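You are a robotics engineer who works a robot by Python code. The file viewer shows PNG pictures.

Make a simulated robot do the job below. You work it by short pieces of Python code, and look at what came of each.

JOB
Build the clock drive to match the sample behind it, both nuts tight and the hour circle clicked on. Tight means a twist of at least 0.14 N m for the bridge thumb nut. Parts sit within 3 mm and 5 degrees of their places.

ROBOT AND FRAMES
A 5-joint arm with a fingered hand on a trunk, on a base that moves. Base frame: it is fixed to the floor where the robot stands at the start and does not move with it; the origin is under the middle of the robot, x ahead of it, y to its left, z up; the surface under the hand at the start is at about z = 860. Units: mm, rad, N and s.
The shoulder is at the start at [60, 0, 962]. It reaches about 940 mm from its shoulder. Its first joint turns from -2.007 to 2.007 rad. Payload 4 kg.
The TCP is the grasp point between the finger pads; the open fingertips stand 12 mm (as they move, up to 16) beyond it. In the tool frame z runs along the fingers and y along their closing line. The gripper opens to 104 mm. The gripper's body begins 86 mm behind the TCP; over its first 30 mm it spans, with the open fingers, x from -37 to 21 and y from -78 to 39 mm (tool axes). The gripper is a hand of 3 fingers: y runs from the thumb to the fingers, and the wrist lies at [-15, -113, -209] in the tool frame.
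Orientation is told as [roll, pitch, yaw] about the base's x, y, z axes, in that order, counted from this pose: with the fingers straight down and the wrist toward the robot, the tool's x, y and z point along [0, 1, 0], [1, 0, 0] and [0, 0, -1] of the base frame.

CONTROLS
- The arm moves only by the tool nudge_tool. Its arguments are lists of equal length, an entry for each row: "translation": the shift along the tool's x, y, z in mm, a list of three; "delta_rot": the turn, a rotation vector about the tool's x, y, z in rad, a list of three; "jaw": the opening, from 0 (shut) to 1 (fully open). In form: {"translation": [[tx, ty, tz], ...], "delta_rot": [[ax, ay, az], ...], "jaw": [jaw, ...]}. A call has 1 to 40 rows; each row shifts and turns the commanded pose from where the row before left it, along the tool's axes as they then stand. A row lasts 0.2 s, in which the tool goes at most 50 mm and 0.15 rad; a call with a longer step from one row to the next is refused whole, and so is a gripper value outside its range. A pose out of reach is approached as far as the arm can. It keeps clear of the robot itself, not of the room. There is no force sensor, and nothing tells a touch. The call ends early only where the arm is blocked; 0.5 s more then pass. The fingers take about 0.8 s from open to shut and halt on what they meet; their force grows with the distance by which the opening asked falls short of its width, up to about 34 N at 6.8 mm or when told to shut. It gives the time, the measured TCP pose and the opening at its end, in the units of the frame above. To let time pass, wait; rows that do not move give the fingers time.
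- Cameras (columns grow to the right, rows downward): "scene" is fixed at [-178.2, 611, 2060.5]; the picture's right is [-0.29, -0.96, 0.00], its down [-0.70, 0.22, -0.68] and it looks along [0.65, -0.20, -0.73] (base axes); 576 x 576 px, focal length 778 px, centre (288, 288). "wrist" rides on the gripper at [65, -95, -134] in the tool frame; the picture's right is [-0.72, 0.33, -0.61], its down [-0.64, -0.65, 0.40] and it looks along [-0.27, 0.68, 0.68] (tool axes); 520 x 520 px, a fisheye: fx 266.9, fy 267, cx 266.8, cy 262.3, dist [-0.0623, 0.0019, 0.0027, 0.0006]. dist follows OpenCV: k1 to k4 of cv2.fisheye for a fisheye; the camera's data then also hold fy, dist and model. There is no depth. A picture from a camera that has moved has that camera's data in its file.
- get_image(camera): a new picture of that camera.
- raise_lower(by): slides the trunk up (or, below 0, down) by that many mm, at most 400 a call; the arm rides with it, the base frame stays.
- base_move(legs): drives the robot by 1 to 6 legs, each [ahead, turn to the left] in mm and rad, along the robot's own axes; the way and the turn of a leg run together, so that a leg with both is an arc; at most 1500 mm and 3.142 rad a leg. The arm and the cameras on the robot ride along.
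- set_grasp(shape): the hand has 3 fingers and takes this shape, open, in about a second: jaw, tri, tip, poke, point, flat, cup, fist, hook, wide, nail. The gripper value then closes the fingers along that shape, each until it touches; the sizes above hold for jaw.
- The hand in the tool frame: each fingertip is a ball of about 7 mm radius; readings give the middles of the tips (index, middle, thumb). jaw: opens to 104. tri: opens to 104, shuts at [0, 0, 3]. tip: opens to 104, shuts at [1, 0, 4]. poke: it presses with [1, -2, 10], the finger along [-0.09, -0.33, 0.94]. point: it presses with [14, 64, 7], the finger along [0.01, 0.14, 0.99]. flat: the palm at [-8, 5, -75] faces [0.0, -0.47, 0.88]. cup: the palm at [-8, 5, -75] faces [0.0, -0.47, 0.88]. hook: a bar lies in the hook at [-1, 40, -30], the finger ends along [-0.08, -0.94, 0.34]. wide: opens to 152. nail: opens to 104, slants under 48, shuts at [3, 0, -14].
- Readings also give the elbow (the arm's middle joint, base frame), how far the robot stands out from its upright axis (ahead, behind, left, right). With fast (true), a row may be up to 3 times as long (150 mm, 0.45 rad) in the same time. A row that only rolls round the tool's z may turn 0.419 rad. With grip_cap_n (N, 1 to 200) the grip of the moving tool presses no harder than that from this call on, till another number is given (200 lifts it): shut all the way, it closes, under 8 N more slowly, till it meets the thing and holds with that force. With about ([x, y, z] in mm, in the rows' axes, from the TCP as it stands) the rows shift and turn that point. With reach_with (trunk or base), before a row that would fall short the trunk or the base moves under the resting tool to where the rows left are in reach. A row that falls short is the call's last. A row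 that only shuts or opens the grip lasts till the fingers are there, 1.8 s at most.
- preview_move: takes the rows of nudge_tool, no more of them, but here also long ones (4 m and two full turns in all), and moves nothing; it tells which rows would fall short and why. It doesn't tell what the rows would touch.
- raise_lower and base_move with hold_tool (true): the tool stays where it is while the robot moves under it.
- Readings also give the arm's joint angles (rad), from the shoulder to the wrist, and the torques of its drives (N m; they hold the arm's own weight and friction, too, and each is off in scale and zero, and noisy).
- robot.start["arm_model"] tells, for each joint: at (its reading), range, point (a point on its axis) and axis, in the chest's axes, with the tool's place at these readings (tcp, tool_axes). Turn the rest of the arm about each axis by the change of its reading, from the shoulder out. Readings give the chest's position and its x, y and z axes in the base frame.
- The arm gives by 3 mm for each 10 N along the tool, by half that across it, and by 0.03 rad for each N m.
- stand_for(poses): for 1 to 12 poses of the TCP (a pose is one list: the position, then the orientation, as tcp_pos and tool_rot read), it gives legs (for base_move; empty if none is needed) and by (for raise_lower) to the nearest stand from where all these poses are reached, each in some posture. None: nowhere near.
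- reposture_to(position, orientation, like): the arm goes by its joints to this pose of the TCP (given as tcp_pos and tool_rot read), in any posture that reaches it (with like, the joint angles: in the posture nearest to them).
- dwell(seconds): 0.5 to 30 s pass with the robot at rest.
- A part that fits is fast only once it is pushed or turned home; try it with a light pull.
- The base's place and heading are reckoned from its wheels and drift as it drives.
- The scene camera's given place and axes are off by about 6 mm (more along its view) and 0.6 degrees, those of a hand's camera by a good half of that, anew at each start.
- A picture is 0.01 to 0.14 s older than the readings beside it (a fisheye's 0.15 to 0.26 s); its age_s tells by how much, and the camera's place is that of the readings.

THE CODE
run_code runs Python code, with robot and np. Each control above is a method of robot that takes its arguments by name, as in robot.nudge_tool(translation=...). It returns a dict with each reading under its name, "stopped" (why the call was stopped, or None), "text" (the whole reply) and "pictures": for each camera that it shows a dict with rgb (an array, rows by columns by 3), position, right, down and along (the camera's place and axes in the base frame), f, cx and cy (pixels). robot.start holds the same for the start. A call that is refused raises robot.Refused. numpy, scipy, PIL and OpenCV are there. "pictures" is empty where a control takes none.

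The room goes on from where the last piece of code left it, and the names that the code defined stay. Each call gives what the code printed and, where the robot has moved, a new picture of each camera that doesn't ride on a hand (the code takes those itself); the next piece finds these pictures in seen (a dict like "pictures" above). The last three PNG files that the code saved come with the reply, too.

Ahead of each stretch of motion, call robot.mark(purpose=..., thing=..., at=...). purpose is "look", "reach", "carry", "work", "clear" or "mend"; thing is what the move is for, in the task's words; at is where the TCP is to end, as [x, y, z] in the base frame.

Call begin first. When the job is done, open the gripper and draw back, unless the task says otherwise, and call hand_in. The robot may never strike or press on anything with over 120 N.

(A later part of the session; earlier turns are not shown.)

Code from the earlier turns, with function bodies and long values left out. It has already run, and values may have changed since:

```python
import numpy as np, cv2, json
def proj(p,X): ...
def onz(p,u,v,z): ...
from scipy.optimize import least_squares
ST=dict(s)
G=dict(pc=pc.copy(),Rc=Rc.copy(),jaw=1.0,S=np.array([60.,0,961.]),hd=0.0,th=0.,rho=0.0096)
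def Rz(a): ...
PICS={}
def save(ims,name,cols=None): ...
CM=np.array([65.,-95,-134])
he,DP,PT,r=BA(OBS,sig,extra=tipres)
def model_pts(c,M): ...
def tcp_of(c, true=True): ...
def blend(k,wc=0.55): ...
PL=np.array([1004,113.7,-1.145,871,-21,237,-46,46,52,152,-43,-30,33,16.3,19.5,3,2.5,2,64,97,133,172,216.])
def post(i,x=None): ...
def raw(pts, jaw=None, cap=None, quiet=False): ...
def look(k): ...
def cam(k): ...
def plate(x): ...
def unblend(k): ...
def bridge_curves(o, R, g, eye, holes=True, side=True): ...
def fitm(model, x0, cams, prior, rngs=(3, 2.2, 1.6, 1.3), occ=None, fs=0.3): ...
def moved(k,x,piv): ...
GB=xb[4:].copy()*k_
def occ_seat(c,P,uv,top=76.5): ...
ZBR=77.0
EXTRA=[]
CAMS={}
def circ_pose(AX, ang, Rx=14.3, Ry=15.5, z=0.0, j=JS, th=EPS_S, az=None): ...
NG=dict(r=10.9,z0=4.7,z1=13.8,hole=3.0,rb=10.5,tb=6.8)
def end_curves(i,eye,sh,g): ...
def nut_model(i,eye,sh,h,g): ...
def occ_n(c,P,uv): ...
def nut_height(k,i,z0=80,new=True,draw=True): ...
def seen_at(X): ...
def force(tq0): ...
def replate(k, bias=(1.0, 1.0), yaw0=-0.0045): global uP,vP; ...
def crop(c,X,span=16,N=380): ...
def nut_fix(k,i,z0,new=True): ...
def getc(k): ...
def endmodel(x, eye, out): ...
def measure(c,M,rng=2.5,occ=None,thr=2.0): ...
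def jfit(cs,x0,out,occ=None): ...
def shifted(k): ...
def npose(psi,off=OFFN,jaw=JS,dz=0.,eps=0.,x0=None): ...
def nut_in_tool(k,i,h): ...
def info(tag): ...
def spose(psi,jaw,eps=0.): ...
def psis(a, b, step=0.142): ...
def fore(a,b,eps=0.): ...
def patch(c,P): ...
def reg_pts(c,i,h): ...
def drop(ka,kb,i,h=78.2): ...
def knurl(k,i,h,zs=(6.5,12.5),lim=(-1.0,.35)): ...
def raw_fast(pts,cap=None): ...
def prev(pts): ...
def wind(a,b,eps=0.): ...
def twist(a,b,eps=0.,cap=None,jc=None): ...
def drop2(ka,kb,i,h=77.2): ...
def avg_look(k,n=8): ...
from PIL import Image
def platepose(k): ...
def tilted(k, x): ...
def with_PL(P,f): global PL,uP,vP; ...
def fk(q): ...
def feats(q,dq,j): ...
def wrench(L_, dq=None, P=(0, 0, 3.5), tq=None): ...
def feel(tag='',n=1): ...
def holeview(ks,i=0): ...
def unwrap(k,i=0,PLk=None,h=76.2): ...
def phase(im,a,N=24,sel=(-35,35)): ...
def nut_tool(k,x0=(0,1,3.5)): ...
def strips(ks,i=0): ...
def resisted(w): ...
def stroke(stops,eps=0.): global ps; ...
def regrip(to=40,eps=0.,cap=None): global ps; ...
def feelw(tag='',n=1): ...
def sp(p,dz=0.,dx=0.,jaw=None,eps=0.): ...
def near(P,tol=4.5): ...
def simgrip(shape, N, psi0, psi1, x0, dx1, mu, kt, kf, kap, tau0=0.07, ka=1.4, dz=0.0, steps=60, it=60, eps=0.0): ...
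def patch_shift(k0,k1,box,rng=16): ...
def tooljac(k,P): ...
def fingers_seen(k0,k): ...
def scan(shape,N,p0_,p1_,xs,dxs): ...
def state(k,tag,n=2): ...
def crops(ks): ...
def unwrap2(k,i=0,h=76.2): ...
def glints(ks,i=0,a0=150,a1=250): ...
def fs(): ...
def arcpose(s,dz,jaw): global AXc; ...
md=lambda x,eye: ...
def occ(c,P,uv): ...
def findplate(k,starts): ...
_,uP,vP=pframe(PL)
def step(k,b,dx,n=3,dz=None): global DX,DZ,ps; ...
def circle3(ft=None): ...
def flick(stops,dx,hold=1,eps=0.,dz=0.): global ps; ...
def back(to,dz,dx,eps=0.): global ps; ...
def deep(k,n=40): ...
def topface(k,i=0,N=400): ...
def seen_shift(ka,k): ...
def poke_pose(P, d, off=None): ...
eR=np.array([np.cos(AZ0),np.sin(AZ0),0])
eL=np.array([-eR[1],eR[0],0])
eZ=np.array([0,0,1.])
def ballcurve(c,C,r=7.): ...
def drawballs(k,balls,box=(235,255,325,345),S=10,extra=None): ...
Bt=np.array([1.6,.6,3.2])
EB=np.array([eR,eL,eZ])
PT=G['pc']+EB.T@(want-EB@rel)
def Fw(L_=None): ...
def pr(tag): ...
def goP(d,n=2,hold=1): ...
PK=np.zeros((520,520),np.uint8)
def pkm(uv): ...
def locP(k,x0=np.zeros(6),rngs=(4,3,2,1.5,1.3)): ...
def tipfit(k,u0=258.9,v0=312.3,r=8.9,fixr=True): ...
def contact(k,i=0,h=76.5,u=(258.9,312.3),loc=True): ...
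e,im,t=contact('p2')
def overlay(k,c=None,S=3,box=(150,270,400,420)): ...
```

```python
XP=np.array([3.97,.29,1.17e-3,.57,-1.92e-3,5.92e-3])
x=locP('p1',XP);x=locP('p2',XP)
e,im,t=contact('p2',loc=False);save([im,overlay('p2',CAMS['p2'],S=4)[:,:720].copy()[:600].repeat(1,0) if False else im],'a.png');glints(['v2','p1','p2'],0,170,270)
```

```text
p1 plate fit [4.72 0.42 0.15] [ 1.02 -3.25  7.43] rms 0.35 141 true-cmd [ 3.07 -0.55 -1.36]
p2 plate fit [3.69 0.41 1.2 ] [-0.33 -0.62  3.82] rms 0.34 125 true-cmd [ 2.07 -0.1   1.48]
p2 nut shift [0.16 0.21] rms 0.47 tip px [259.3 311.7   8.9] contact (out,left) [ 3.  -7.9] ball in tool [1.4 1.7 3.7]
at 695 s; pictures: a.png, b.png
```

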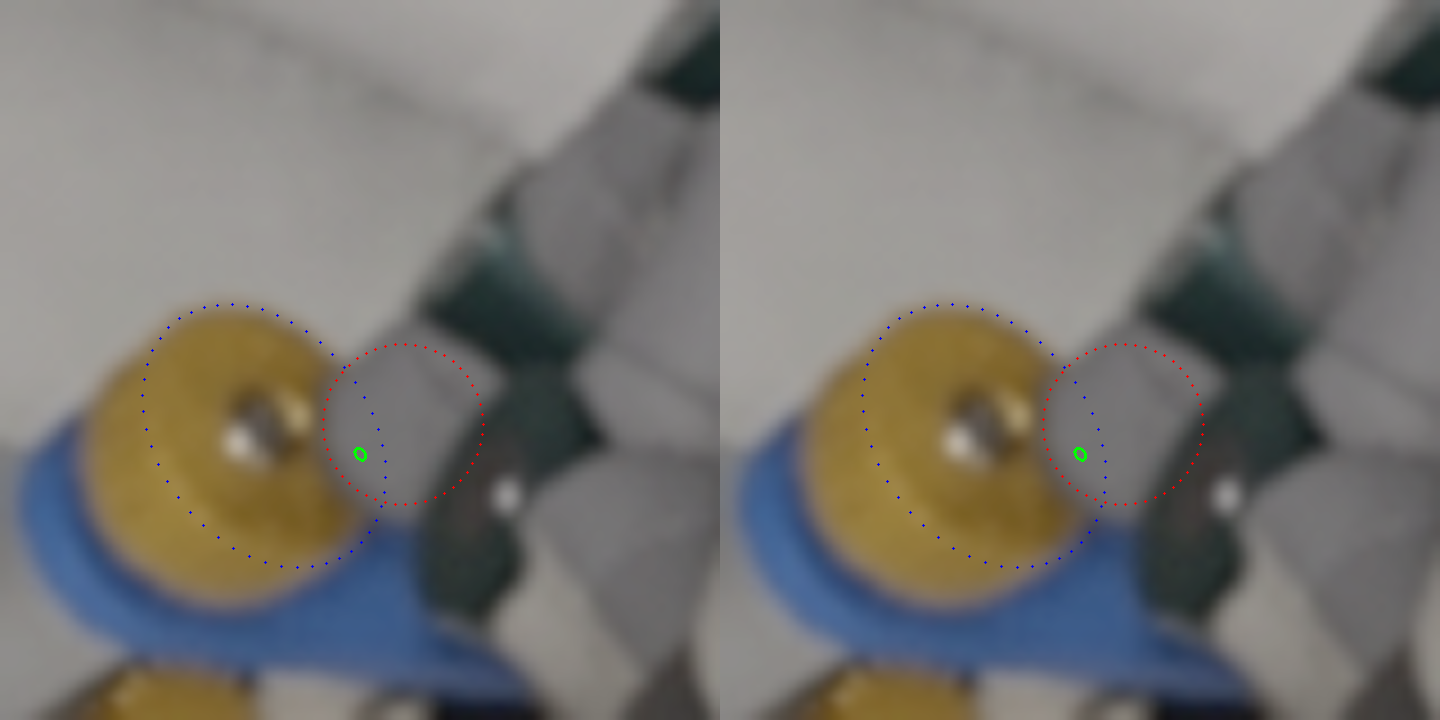

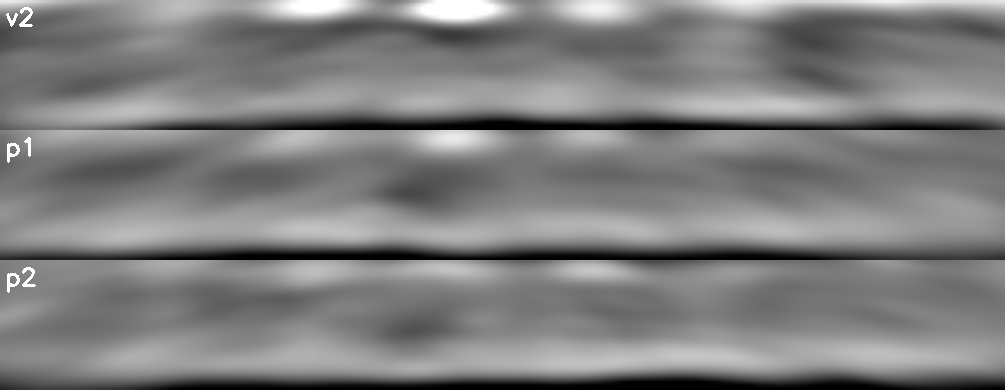

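```python
def see(k):
    global XP
    look(k);blend(k);DP[k]=np.zeros(6)
    p=PICS[k];unblend(k)
    x=locP(k,XPU,rngs=(5,4,3,2,1.5,1.3));e,im,t=contact(k,u=TIPU,loc=False);return e,im,t,x
# start guess for the uncorrected (as read) camera
c_good=CAMS['p2'];unblend('p2');XPU=np.r_[(tcp_of(c_good)[0]-tcp_of(cam('p2'))[0])[:2],0,(tcp_of(c_good)[0]-tcp_of(cam('p2'))[0])[2],0,0];print(XPU);XPU=locP('p2',XPU);TIPU=(259.3,311.7)
goP([-1.5,0,-9],2,1)
e,im1,t,x=see('p3');TIPU=t[:2]
save([im1],'a.png')
```

```text
[ 4.64  0.86  0.   -0.01  0.    0.  ]
p2 plate fit [4.79 0.76 0.13] [-0.88  0.13  2.45] rms 0.34 125 true-cmd [ 1.92 -0.18  1.34]
 t 695.5 cmd [-1.5 -0.  -9. ] tcp [-2.9  0.3 -2.3] F(out,left,up) [-1.1 -1.6 13.2] M -0.03 tip [1.6, -0.9, 3.6] rot [ 0.08 -0.16 -0.03]
p3 plate fit [5.01 0.75 0.43] [-0.93 -2.99  5.69] rms 0.37 126 true-cmd [2.91 0.11 7.13]
p3 nut shift [0.01 0.21] rms 0.44 tip px [258.6 311.3   8.9] contact (out,left) [ 2.6 -7. ] ball in tool [2.1 1.3 3.3]
at 696 s; pictures: scene, a.png
```

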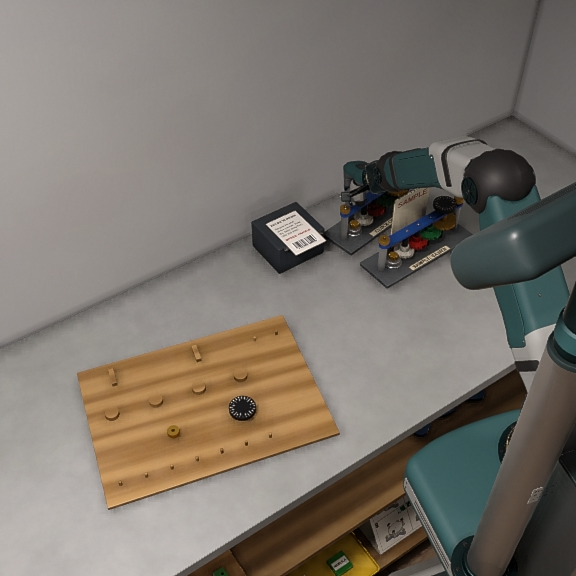

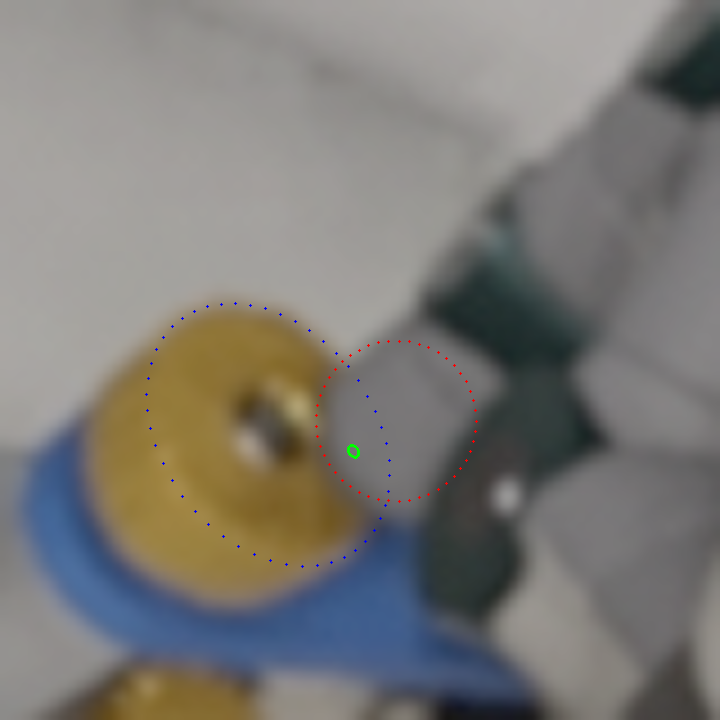

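```python
T0=np.array([259.3,311.7])
def tipfit(k,*a,**kw):
    s,sc=patch_shift('p2',k,(254,299,268,316),7);return np.r_[T0+s,8.9]
def see(k):
    look(k);unblend(k)
    x=locP(k,XPU,rngs=(5,4,3,2,1.5,1.3));e,im,t=contact(k,loc=False);return e,im,t,x
f=goP([-6,-.5,-17],3,1)
e,im1,t,x=see('p4')
f=goP([-9,-.5,-17.5],2,1)
e,im2,t,x=see('p5')
save([im1,im2],'a.png');glints(['p2','p3','p4','p5'],0,170,270)
```

```text
t 696.4 cmd [ -6.   -0.5 -17. ] tcp [-5.9  1.5 -2.3] F(out,left,up) [ 3.3  2.6 24.9] M 0.01 tip [2.0, 1.6, 4.1] rot [ 0.08 -0.17 -0.03]
p4 plate fit [ 6.7   0.13 -0.07] [-2.05 -1.95  6.22] rms 0.37 117 true-cmd [ 4.68  1.19 14.63]
p4 nut shift [-0.01 -0.  ] rms 0.50 tip px [259.8 311.    8.9] contact (out,left) [ 0.4 -7. ] ball in tool [1.6 1.9 2.9]
 t 697.5 cmd [ -9.   -0.5 -17.5] tcp [-7.7  2.4 -1.4] F(out,left,up) [ 8.3  2.5 23.3] M -0.05 tip [2.0, 2.6, 4.3] rot [ 0.08 -0.18 -0.03]
p5 plate fit [ 4.45  0.24 -0.05] [-1.63 -1.26  1.71] rms 0.40 119 true-cmd [ 5.05  1.86 15.  ]
p5 nut shift [-0.07  0.13] rms 0.47 tip px [260.3 310.4   8.9] contact (out,left) [-1.6 -6.7] ball in tool [1.4 2.5 2.9]
at 697 s; pictures: scene, a.png, b.png
```

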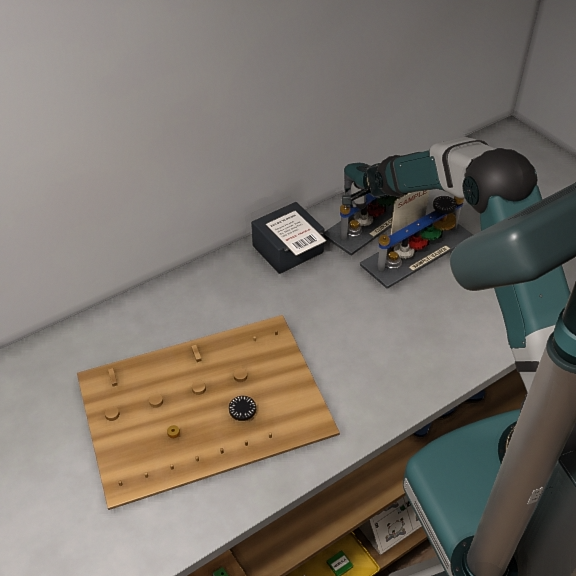

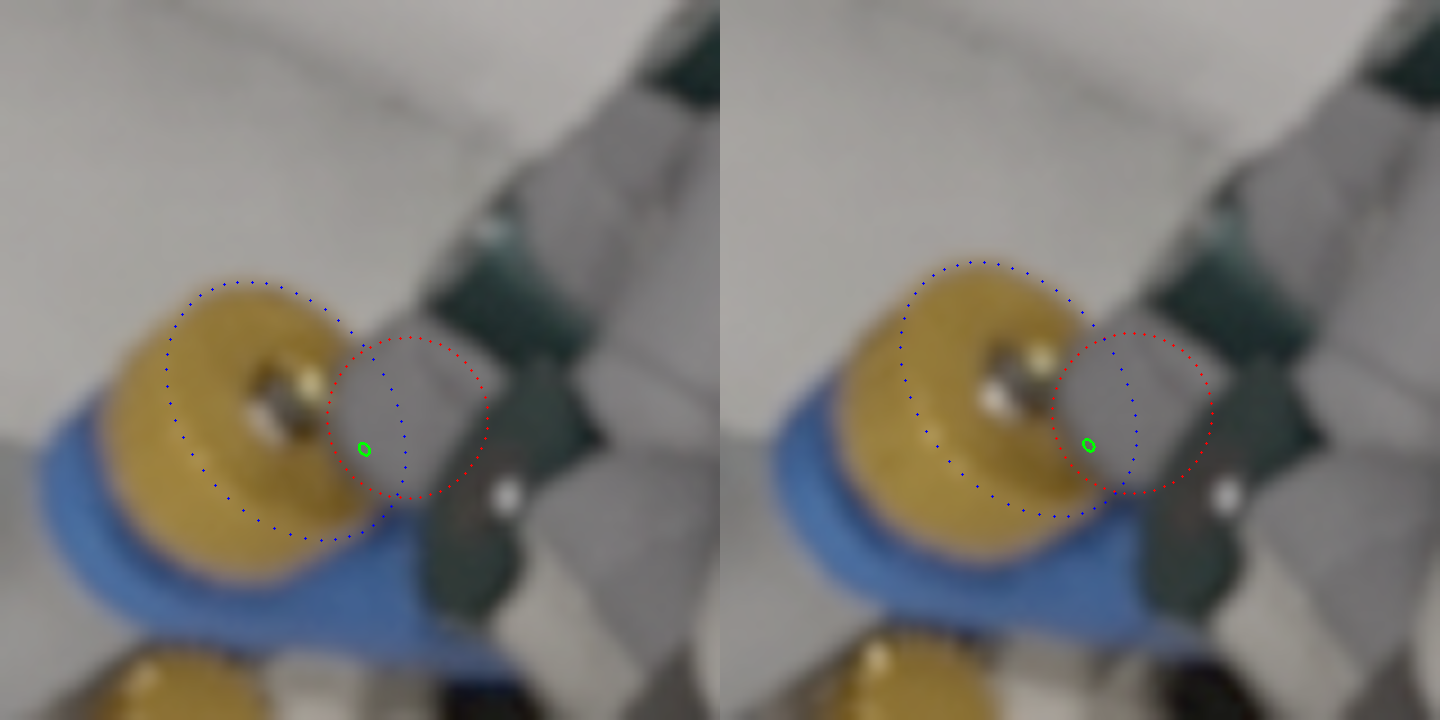

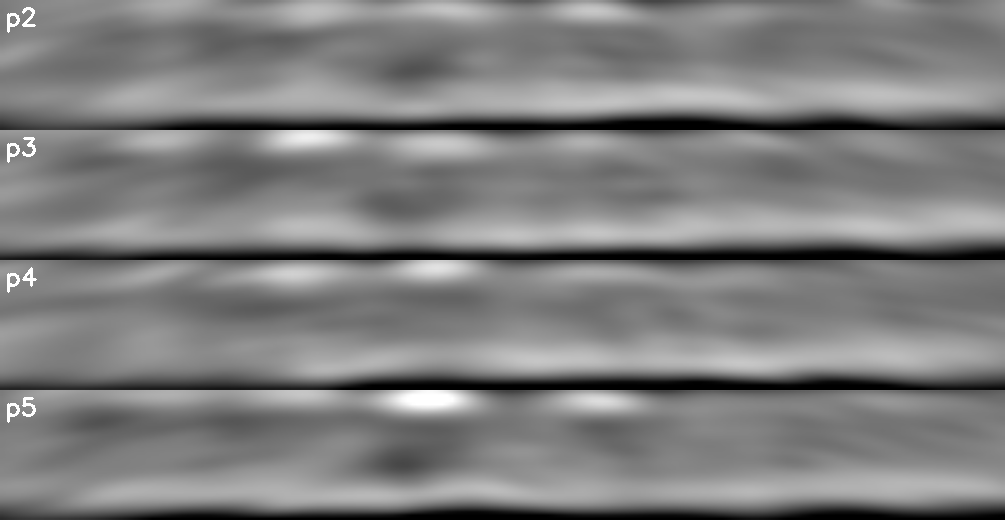

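```python
f=goP([-10.3,-.8,-18.5],1,1)
e,im1,t,x=see('p6')
raw([G['pc']]*2,quiet=True);pr('rest')
e,im2,t,x=see('p7')
save([im1,im2],'a.png');glints(['p3','p4','p5','p6','p7'],0,170,270)
```

```text
t 698.4 cmd [-10.3  -0.8 -18.5] tcp [-8.2  2.1 -1.5] F(out,left,up) [12.7  2.5 24. ] M -0.05 tip [2.0, 2.6, 4.3] rot [ 0.08 -0.18 -0.03]
p6 plate fit [ 4.83 -0.02  0.79] [-1.54 -3.64  1.96] rms 0.38 119 true-cmd [ 6.44  2.12 15.6 ]
p6 nut shift [-0.19  0.2 ] rms 0.50 tip px [260.3 310.4   8.9] contact (out,left) [-1.7 -6.7] ball in tool [1.6 2.2 2.4]
rest t 699.1 cmd [-10.3  -0.8 -18.5] tcp [-8.   2.4 -1.5] F(out,left,up) [13.2  3.7 24. ] M -0.08 tip [2.0, 2.6, 4.3] rot [ 0.08 -0.18 -0.03]
p7 plate fit [ 4.68 -0.7   0.8 ] [-1.97 -3.22  1.33] rms 0.36 117 true-cmd [ 6.59  1.79 15.59]
p7 nut shift [-0.43  0.27] rms 0.45 tip px [260.  310.4   8.9] contact (out,left) [-1.5 -7. ] ball in tool [1.8 2.  2.4]
at 699 s; pictures: scene, a.png, b.png
```

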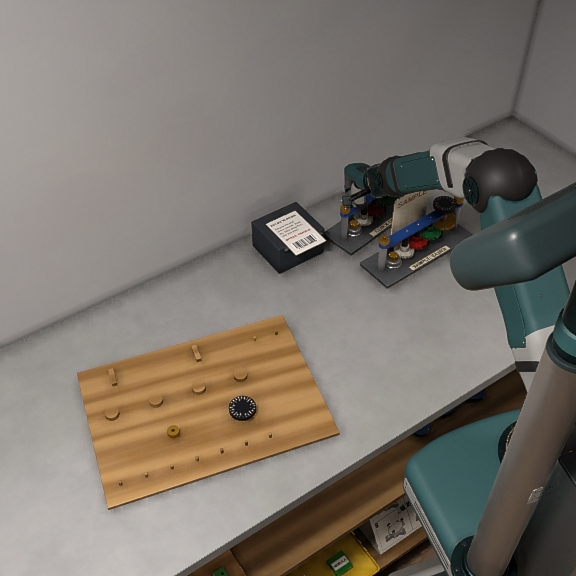

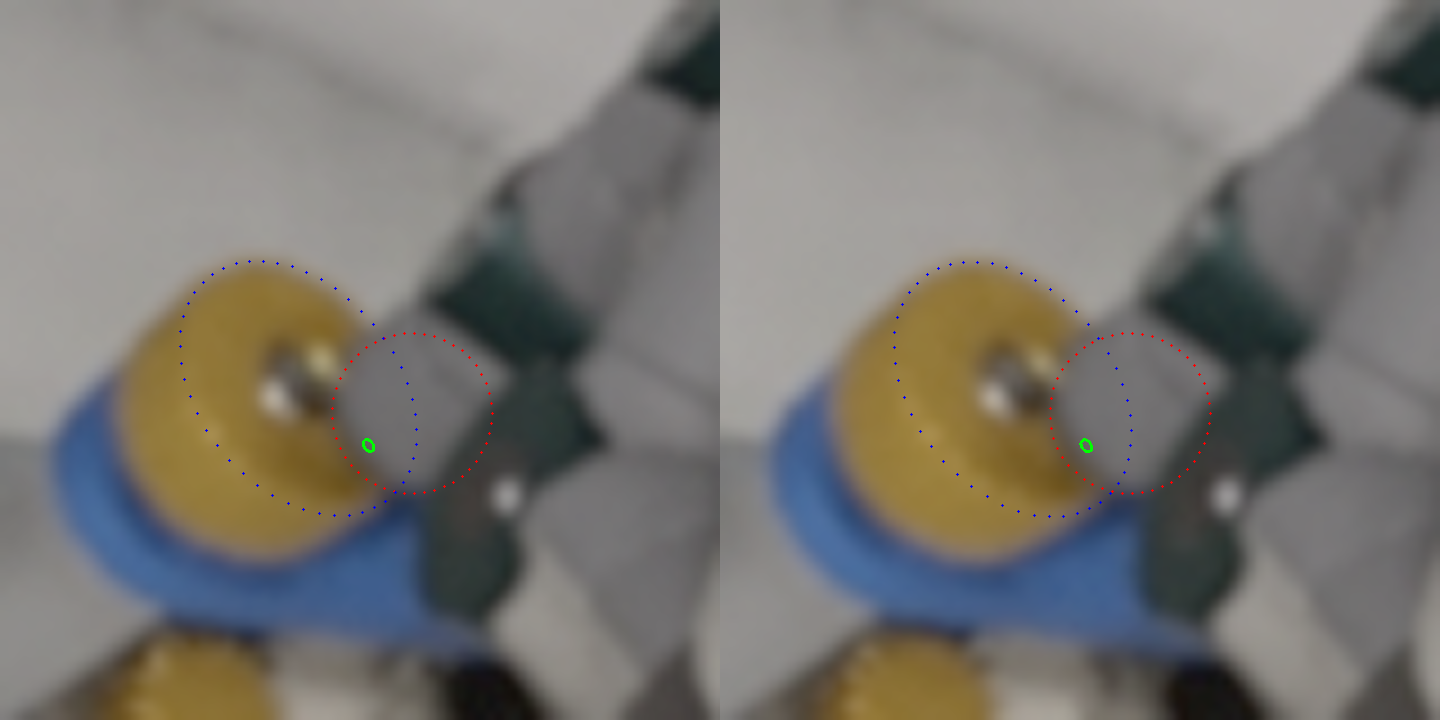

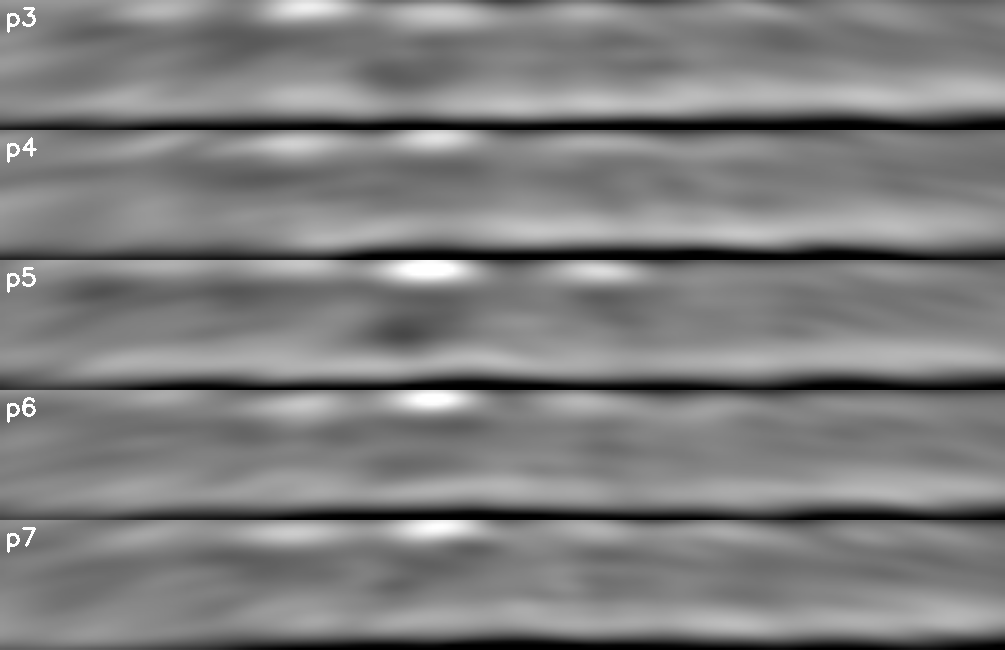

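```python
print([ (m.min(0)-post(0))@np.array([uP,vP]).T for m in []], 'plate corners in (u,v) from P0:',[np.round((m[[0,-1]]-post(0))@np.array([uP,vP]).T,0).tolist() for m in plate(PL) if isinstance(m,np.ndarray)][:4])
def tw(f,e): return (e[0]*f[1]-e[1]*f[0])/1000
f=goP([-12.3,-.9,-25],2,1)
e,im1,t,x=see('p8');print('twist %.3f'%tw(f,e),'ratio %.2f'%(np.hypot(f[0],f[1])/f[2]))
save([im1],'a.png');glints(['p6','p7','p8'],0,170,270)
```

```text
[] plate corners in (u,v) from P0: [[[-17.0, 44.0], [232.0, 44.0]], [[236.0, -42.0], [236.0, 40.0]], [[55.0, -43.0], [161.0, -43.0]], [[55.0, -31.0], [161.0, -31.0]]]
 t 699.9 cmd [-12.3  -0.9 -25. ] tcp [-9.1  1.7 -1.7] F(out,left,up) [14.3  2.3 33.5] M -0.03 tip [1.5, 4.0, 3.7] rot [ 0.08 -0.19 -0.03]
p8 plate fit [ 4.12  1.24 -0.3 ] [-1.12 -1.84  3.13] rms 0.37 120 true-cmd [ 8.1   2.5  22.07]
p8 nut shift [-0.17  0.14] rms 0.48 tip px [260.3 310.2   8.9] contact (out,left) [-1.8 -6.5] ball in tool [1.7 2.3 2.5]
twist 0.088 ratio 0.43
at 700 s; pictures: scene, a.png, b.png
```

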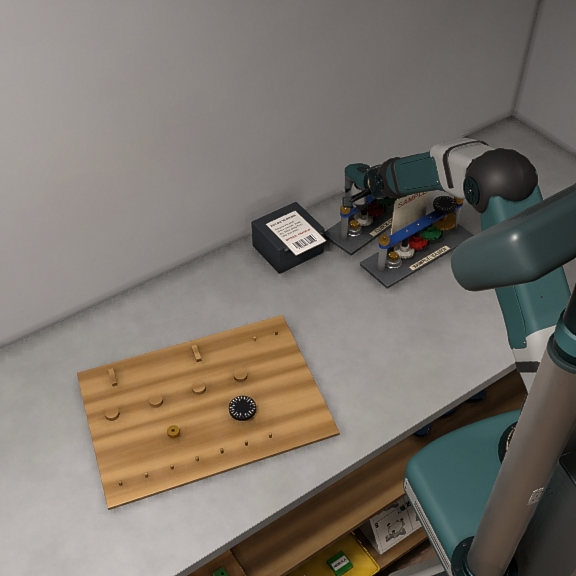

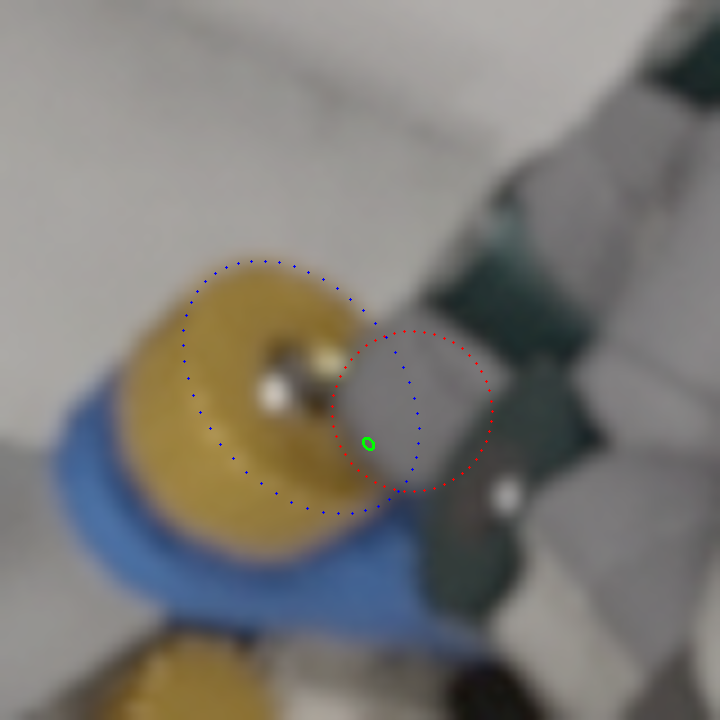

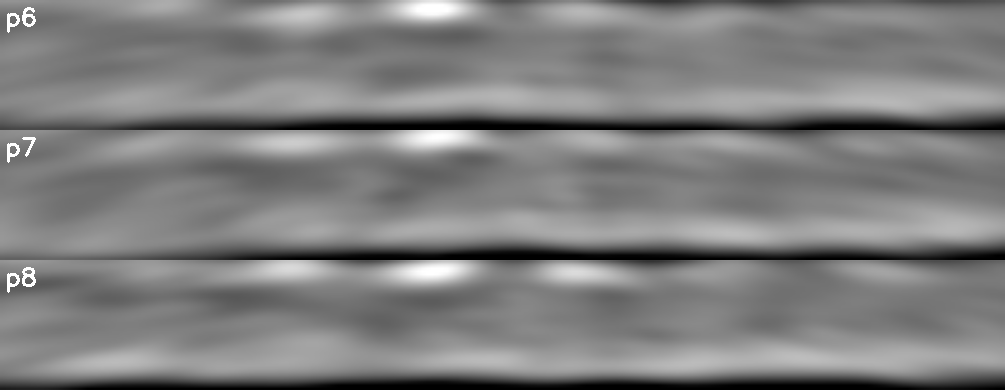

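```python
f=goP([-14.8,-.9,-29],2,1)
e,im1,t,x=see('p9');print('twist %.3f'%tw(f,e),'ratio %.2f'%(np.hypot(f[0],f[1])/f[2]))
ims=[im1];ks=['p8','p9']
if e[0]>-3.2 and f[0]/f[2]<.55:
    f=goP([-17.2,-.9,-33],2,1)
    e,im2,t,x=see('p10');print('twist %.3f'%tw(f,e),'ratio %.2f'%(np.hypot(f[0],f[1])/f[2]));ims.append(im2);ks.append('p10')
save(ims,'a.png');glints(ks,0,170,270)
```

```text
t 701.0 cmd [-14.8  -0.9 -29. ] tcp [-10.1   0.9  -2. ] F(out,left,up) [16.   3.3 40.3] M -0.02 tip [0.9, 4.9, 3.8] rot [ 0.08 -0.2  -0.04]
p9 plate fit [ 3.86 -0.02  0.46] [-1.46 -1.47  2.95] rms 0.39 125 true-cmd [ 8.99  2.9  26.33]
p9 nut shift [-0.05  0.1 ] rms 0.49 tip px [260.8 309.4   8.9] contact (out,left) [-2.3 -6.5] ball in tool [1.3 3.5 3. ]
twist 0.097 ratio 0.41
 t 702.0 cmd [-17.2  -0.9 -33. ] tcp [-10.4   1.   -2.2] F(out,left,up) [18.3  3.  46.3] M 0.02 tip [0.9, 4.9, 3.8] rot [ 0.09 -0.21 -0.04]
p10 plate fit [ 4.44  1.01 -0.02] [-2.49 -1.68  1.78] rms 0.37 119 true-cmd [10.78  3.2  30.62]
p10 nut shift [-0.06  0.28] rms 0.48 tip px [260.8 309.4   8.9] contact (out,left) [-2.6 -6.7] ball in tool [1.2 3.7 3.3]
twist 0.115 ratio 0.40
at 702 s; pictures: scene, a.png, b.png
```

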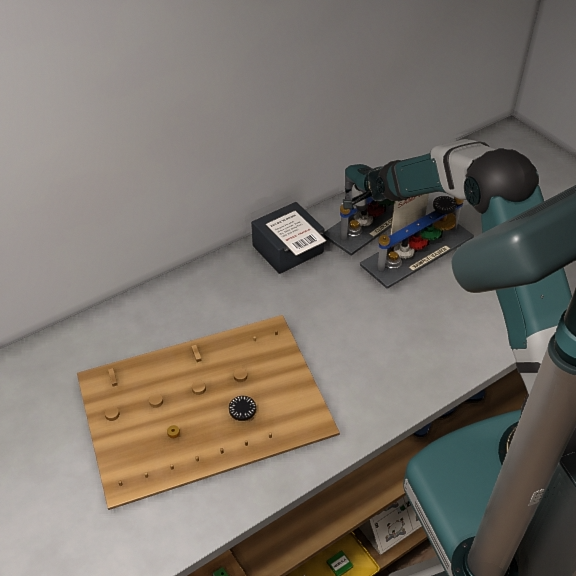

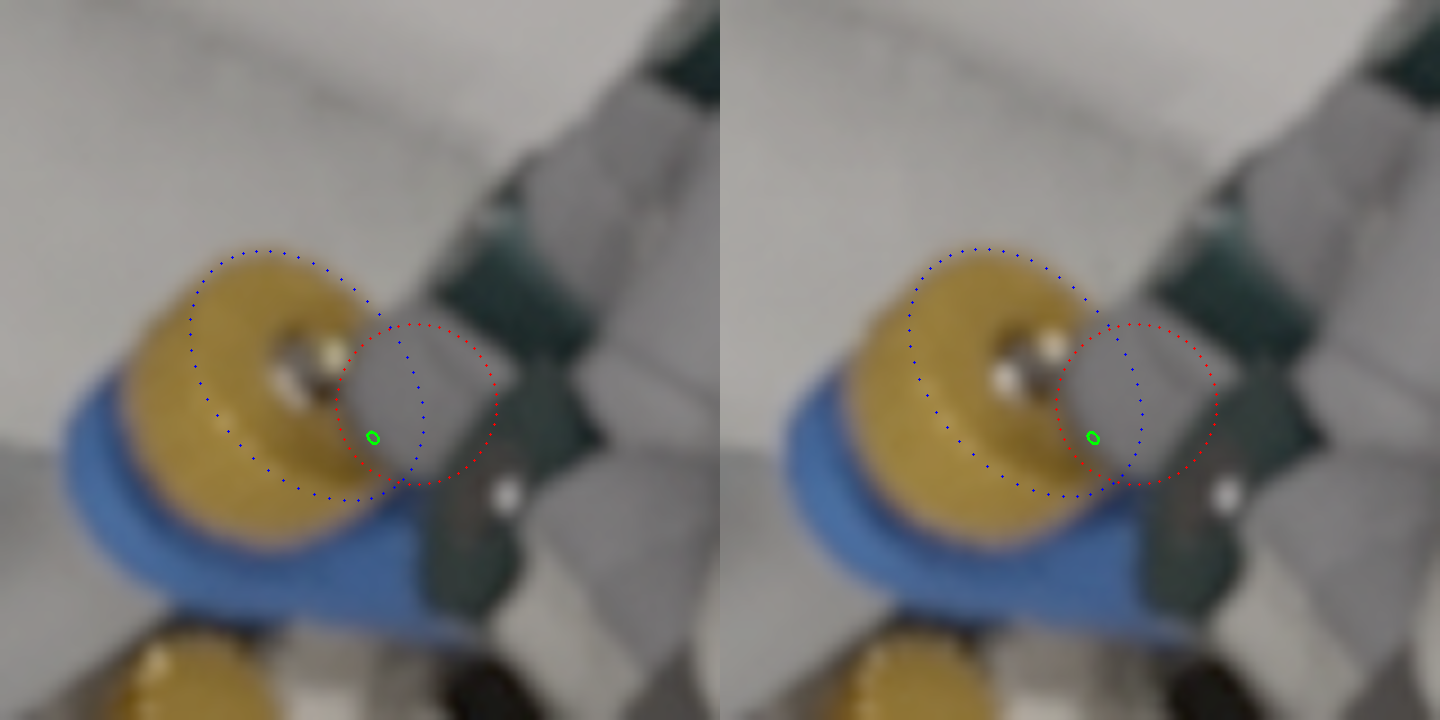

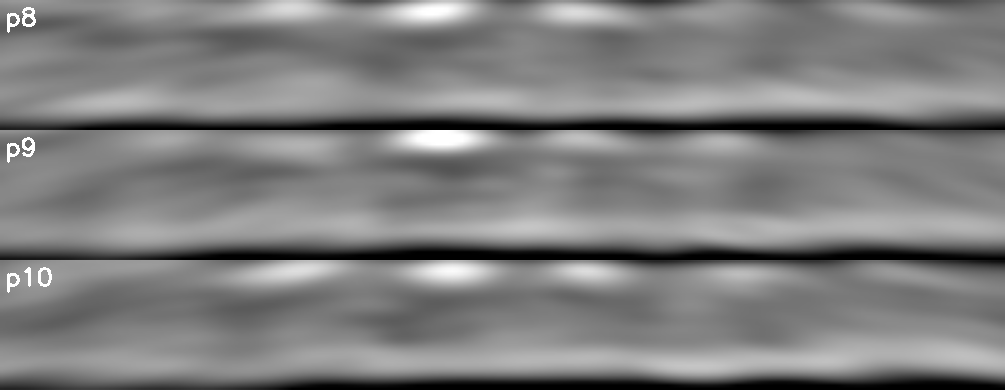

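```python
f=goP([-19.6,.6,-34.5],2,1)
e,im1,t,x=see('p11');print('twist %.3f'%tw(f,e),'ratio %.2f'%(np.hypot(f[0],f[1])/f[2]))
save([im1],'a.png');glints(['p9','p10','p11'],0,170,270)
```

```text
t 703.1 cmd [-19.6   0.6 -34.5] tcp [-11.2   2.2  -2.4] F(out,left,up) [21.4  2.3 48. ] M 0.00 tip [0.9, 7.1, 5.3] rot [ 0.09 -0.21 -0.04]
p11 plate fit [4.   0.67 0.3 ] [-0.87 -1.08  3.56] rms 0.35 117 true-cmd [11.3   1.31 31.76]
p11 nut shift [ 0.02 -0.  ] rms 0.53 tip px [261.3 308.    8.9] contact (out,left) [-3.5 -6.8] ball in tool [1.3 4.9 3.3]
twist 0.138 ratio 0.45
at 703 s; pictures: scene, a.png, b.png
```

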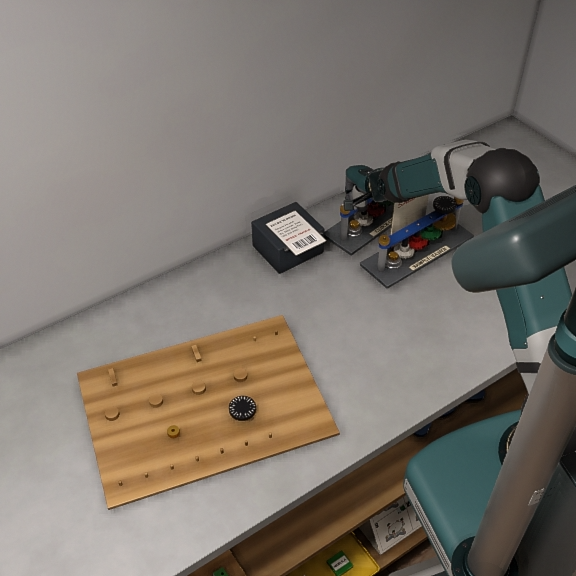

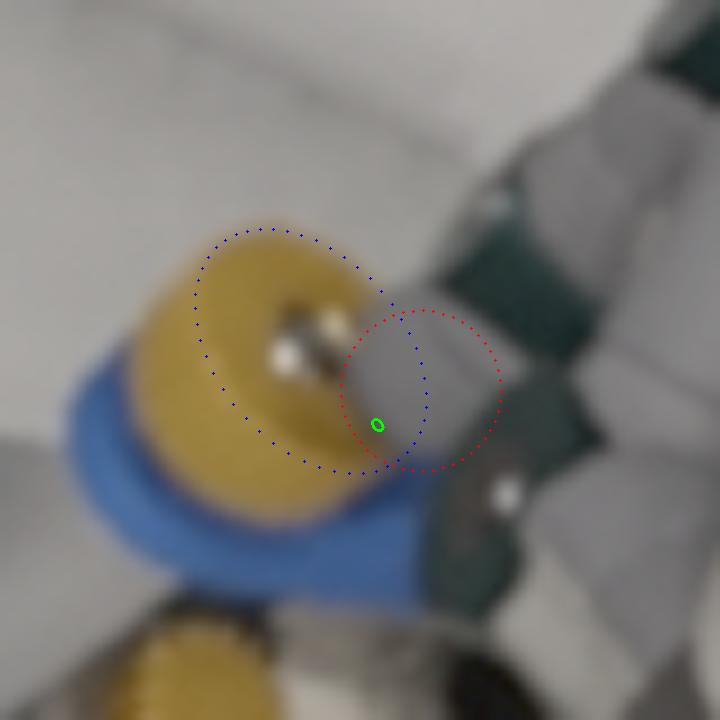

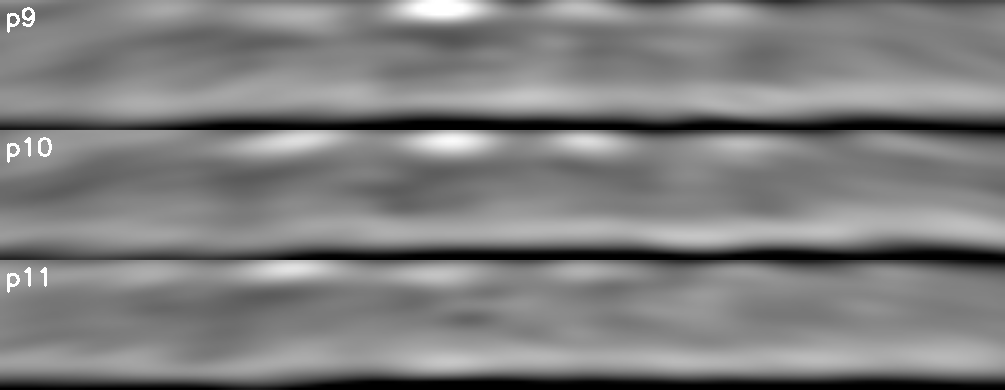

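```python
R_old=G['Rc'].copy();ball_old=PT+R_old@Bt   # commanded ball place that gave contact (3.0,-7.9) at first touch
gam=np.radians(24);dF=-eZ*np.cos(gam)-eR*np.sin(gam)
r=poke_pose(ball_old-eR*1.5-eL*.9,dF,Bt);print(np.round(r,3))
a=np.array([*G['pc'],G['th'],G['rho']]);up=np.r_[PT+EB.T@[-5,0,1.5],G['th'],G['rho']];b=np.array(r)
rows=[a+(up-a)*s for s in (.2,.45,.7,.9,1)]
m=b+[0,0,2.5,0,0];rows+=[up+(m-up)*s for s in (.25,.6,.9,1)]+[b+[0,0,.5,0,0],b+[0,0,-1.5,0,0],b+[0,0,-3,0,0],b+[0,0,-3,0,0]]
raw([list(x) for x in rows],quiet=True);PT=b[:3].copy();pr('touch')
e,im1,t,x=see('p12')
save([im1],'a.png');glints(['p2','p11','p12'],0,170,270)
```

```text
[993.23 111.17 974.7   -0.08   0.1 ]
touch t 706.1 cmd [ 0.  0. -3.] tcp [-2.5  0.4 -1.5] F(out,left,up) [ 2.7 -1.1  5.5] M -0.00 tip [2.3, 0.0, 2.8] rot [ 0.05  0.07 -0.02]
p12 plate fit [ 5.21  0.01 -0.01] [-1.   -2.87  6.56] rms 0.43 90 true-cmd [2.56 0.03 1.66]
p12 nut shift [0.21 0.05] rms 0.45 tip px [260.  310.7   8.9] contact (out,left) [ 3.2 -8.8] ball in tool [1.2 2.6 3.5]
at 706 s; pictures: scene, a.png, b.png
```

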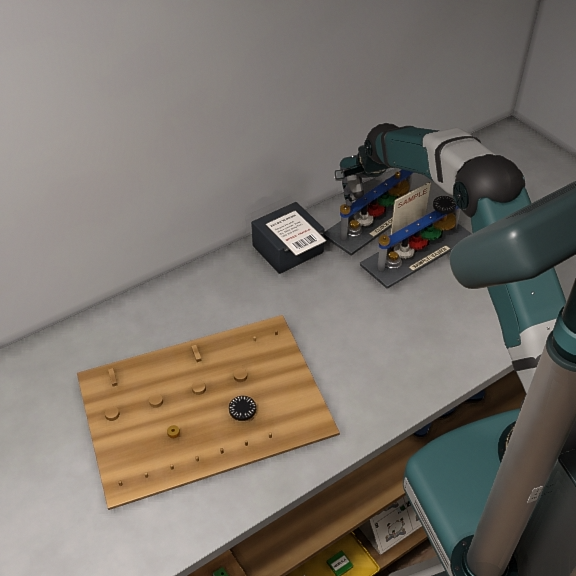

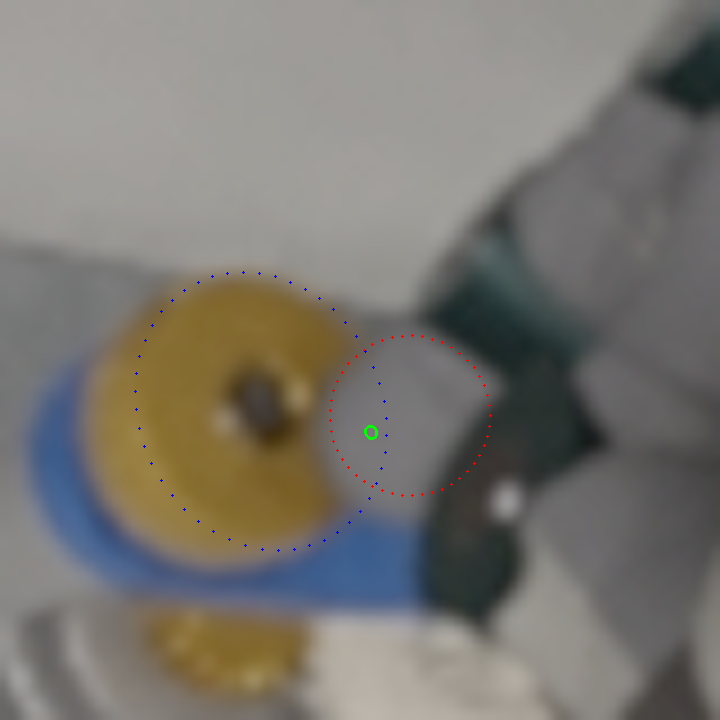

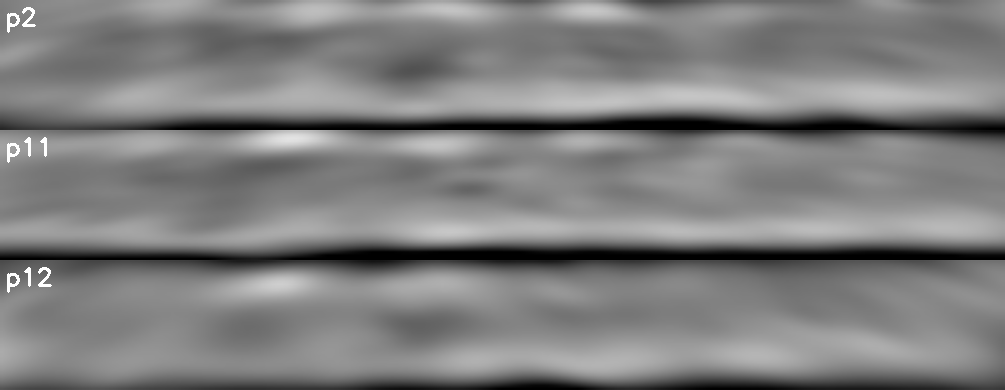

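```python
def tipfit(k,*a,**kw):
    s,sc=patch_shift('p12',k,(256,298,271,314),7);return np.r_[np.array([259.0,312.2])+s,8.9]
def ramp(d,k,n=2):
    f=goP(d,n,1);e,im,t,x=see(k);print('   twist %.3f'%tw(f,e),'ratio %.2f'%(np.hypot(f[0],f[1])/f[2]));return f,e,im
f,e,im1=ramp([-2.5,.3,-14],'p13',3)
save([im1],'a.png');glints(['p11','p12','p13'],0,170,270)
```

```text
t 707.2 cmd [ -2.5   0.3 -14. ] tcp [-1.9  0.4 -1. ] F(out,left,up) [ 5.2 -2.5 21.7] M -0.02 tip [1.7, -0.8, 1.6] rot [ 0.06  0.06 -0.03]
p13 plate fit [5.8  0.55 1.95] [ 0.49 -1.43  9.95] rms 0.39 89 true-cmd [ 5.   -0.03 13.15]
p13 nut shift [ 0.54 -0.  ] rms 0.54 tip px [259.2 312.    8.9] contact (out,left) [ 1.9 -8.7] ball in tool [1.1 1.8 4.1]
   twist 0.041 ratio 0.27
at 707 s; pictures: scene, a.png, b.png
```

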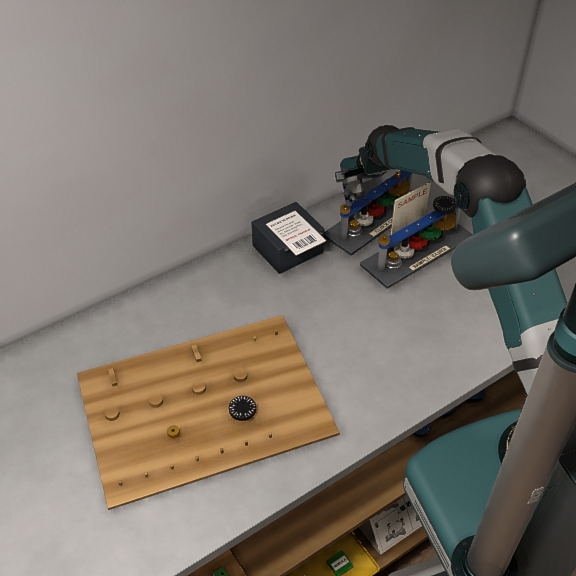

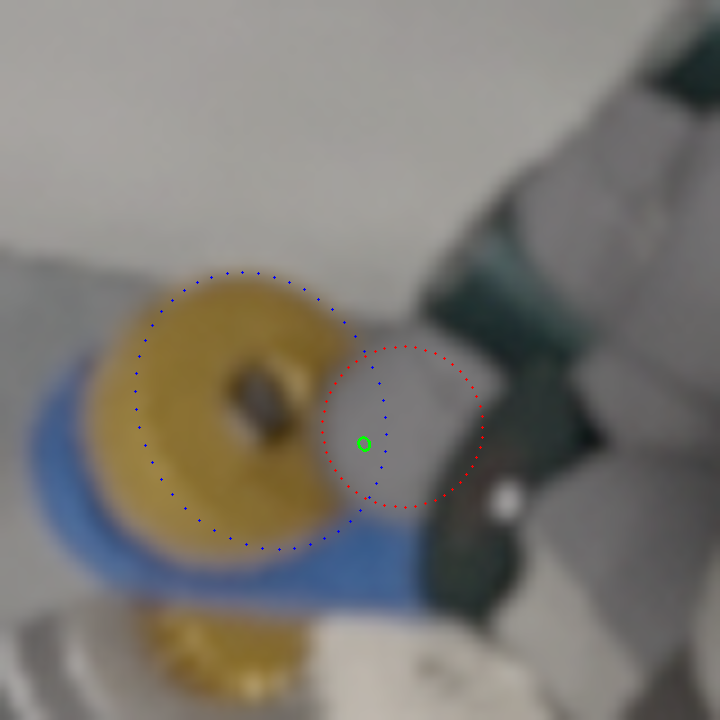

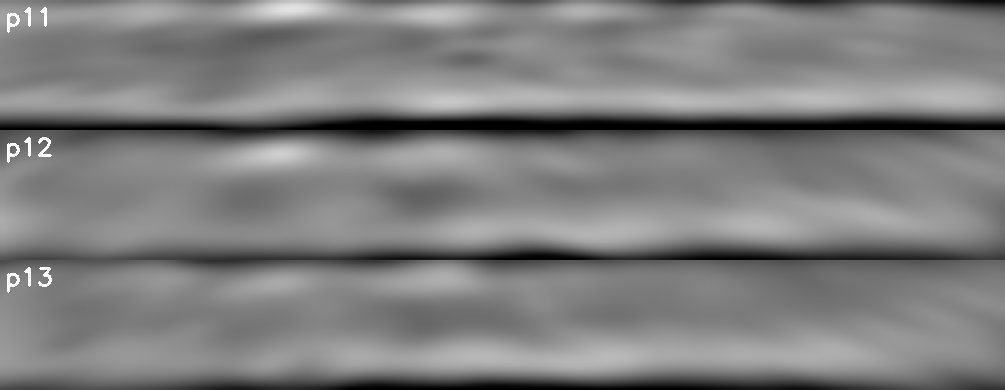

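```python
f,e,im1=ramp([-6.5,.3,-22],'p14',3)
ims=[im1];ks=['p13','p14']
if e[0]>-1.5 and np.hypot(*e[:2])<9.6 and f[0]/f[2]<.45:
    f,e,im2=ramp([-9.3,.3,-26.5],'p15',2);ims.append(im2);ks.append('p15')
save(ims,'a.png');glints(ks,0,170,270)
```

```text
t 708.3 cmd [ -6.5   0.3 -22. ] tcp [-3.8  0.8 -0.6] F(out,left,up) [10.8 -3.4 32.7] M -0.10 tip [1.8, -0.9, 3.1] rot [ 0.06  0.05 -0.03]
p14 plate fit [ 4.98 -0.54  0.36] [-1.51  1.04  3.69] rms 0.41 85 true-cmd [ 7.37  0.38 20.78]
p14 nut shift [-0.01 -0.07] rms 0.50 tip px [258.2 313.4   8.9] contact (out,left) [-0.6 -7.9] ball in tool [1.4 0.2 3.8]
   twist 0.088 ratio 0.35
 t 709.2 cmd [ -9.3   0.3 -26.5] tcp [-5.3  0.8 -0.1] F(out,left,up) [12.5 -2.2 42.1] M -0.07 tip [2.3, 1.5, 2.8] rot [ 0.06  0.04 -0.03]
p15 plate fit [4.69 0.33 0.24] [-0.5  -0.4   4.19] rms 0.37 87 true-cmd [ 8.14  0.88 26.42]
p15 nut shift [-0.03  0.05] rms 0.50 tip px [260.  311.2   8.9] contact (out,left) [ 0.3 -8.8] ball in tool [0.5 3.2 4.8]
   twist 0.110 ratio 0.30
at 709 s; pictures: scene, a.png, b.png
```

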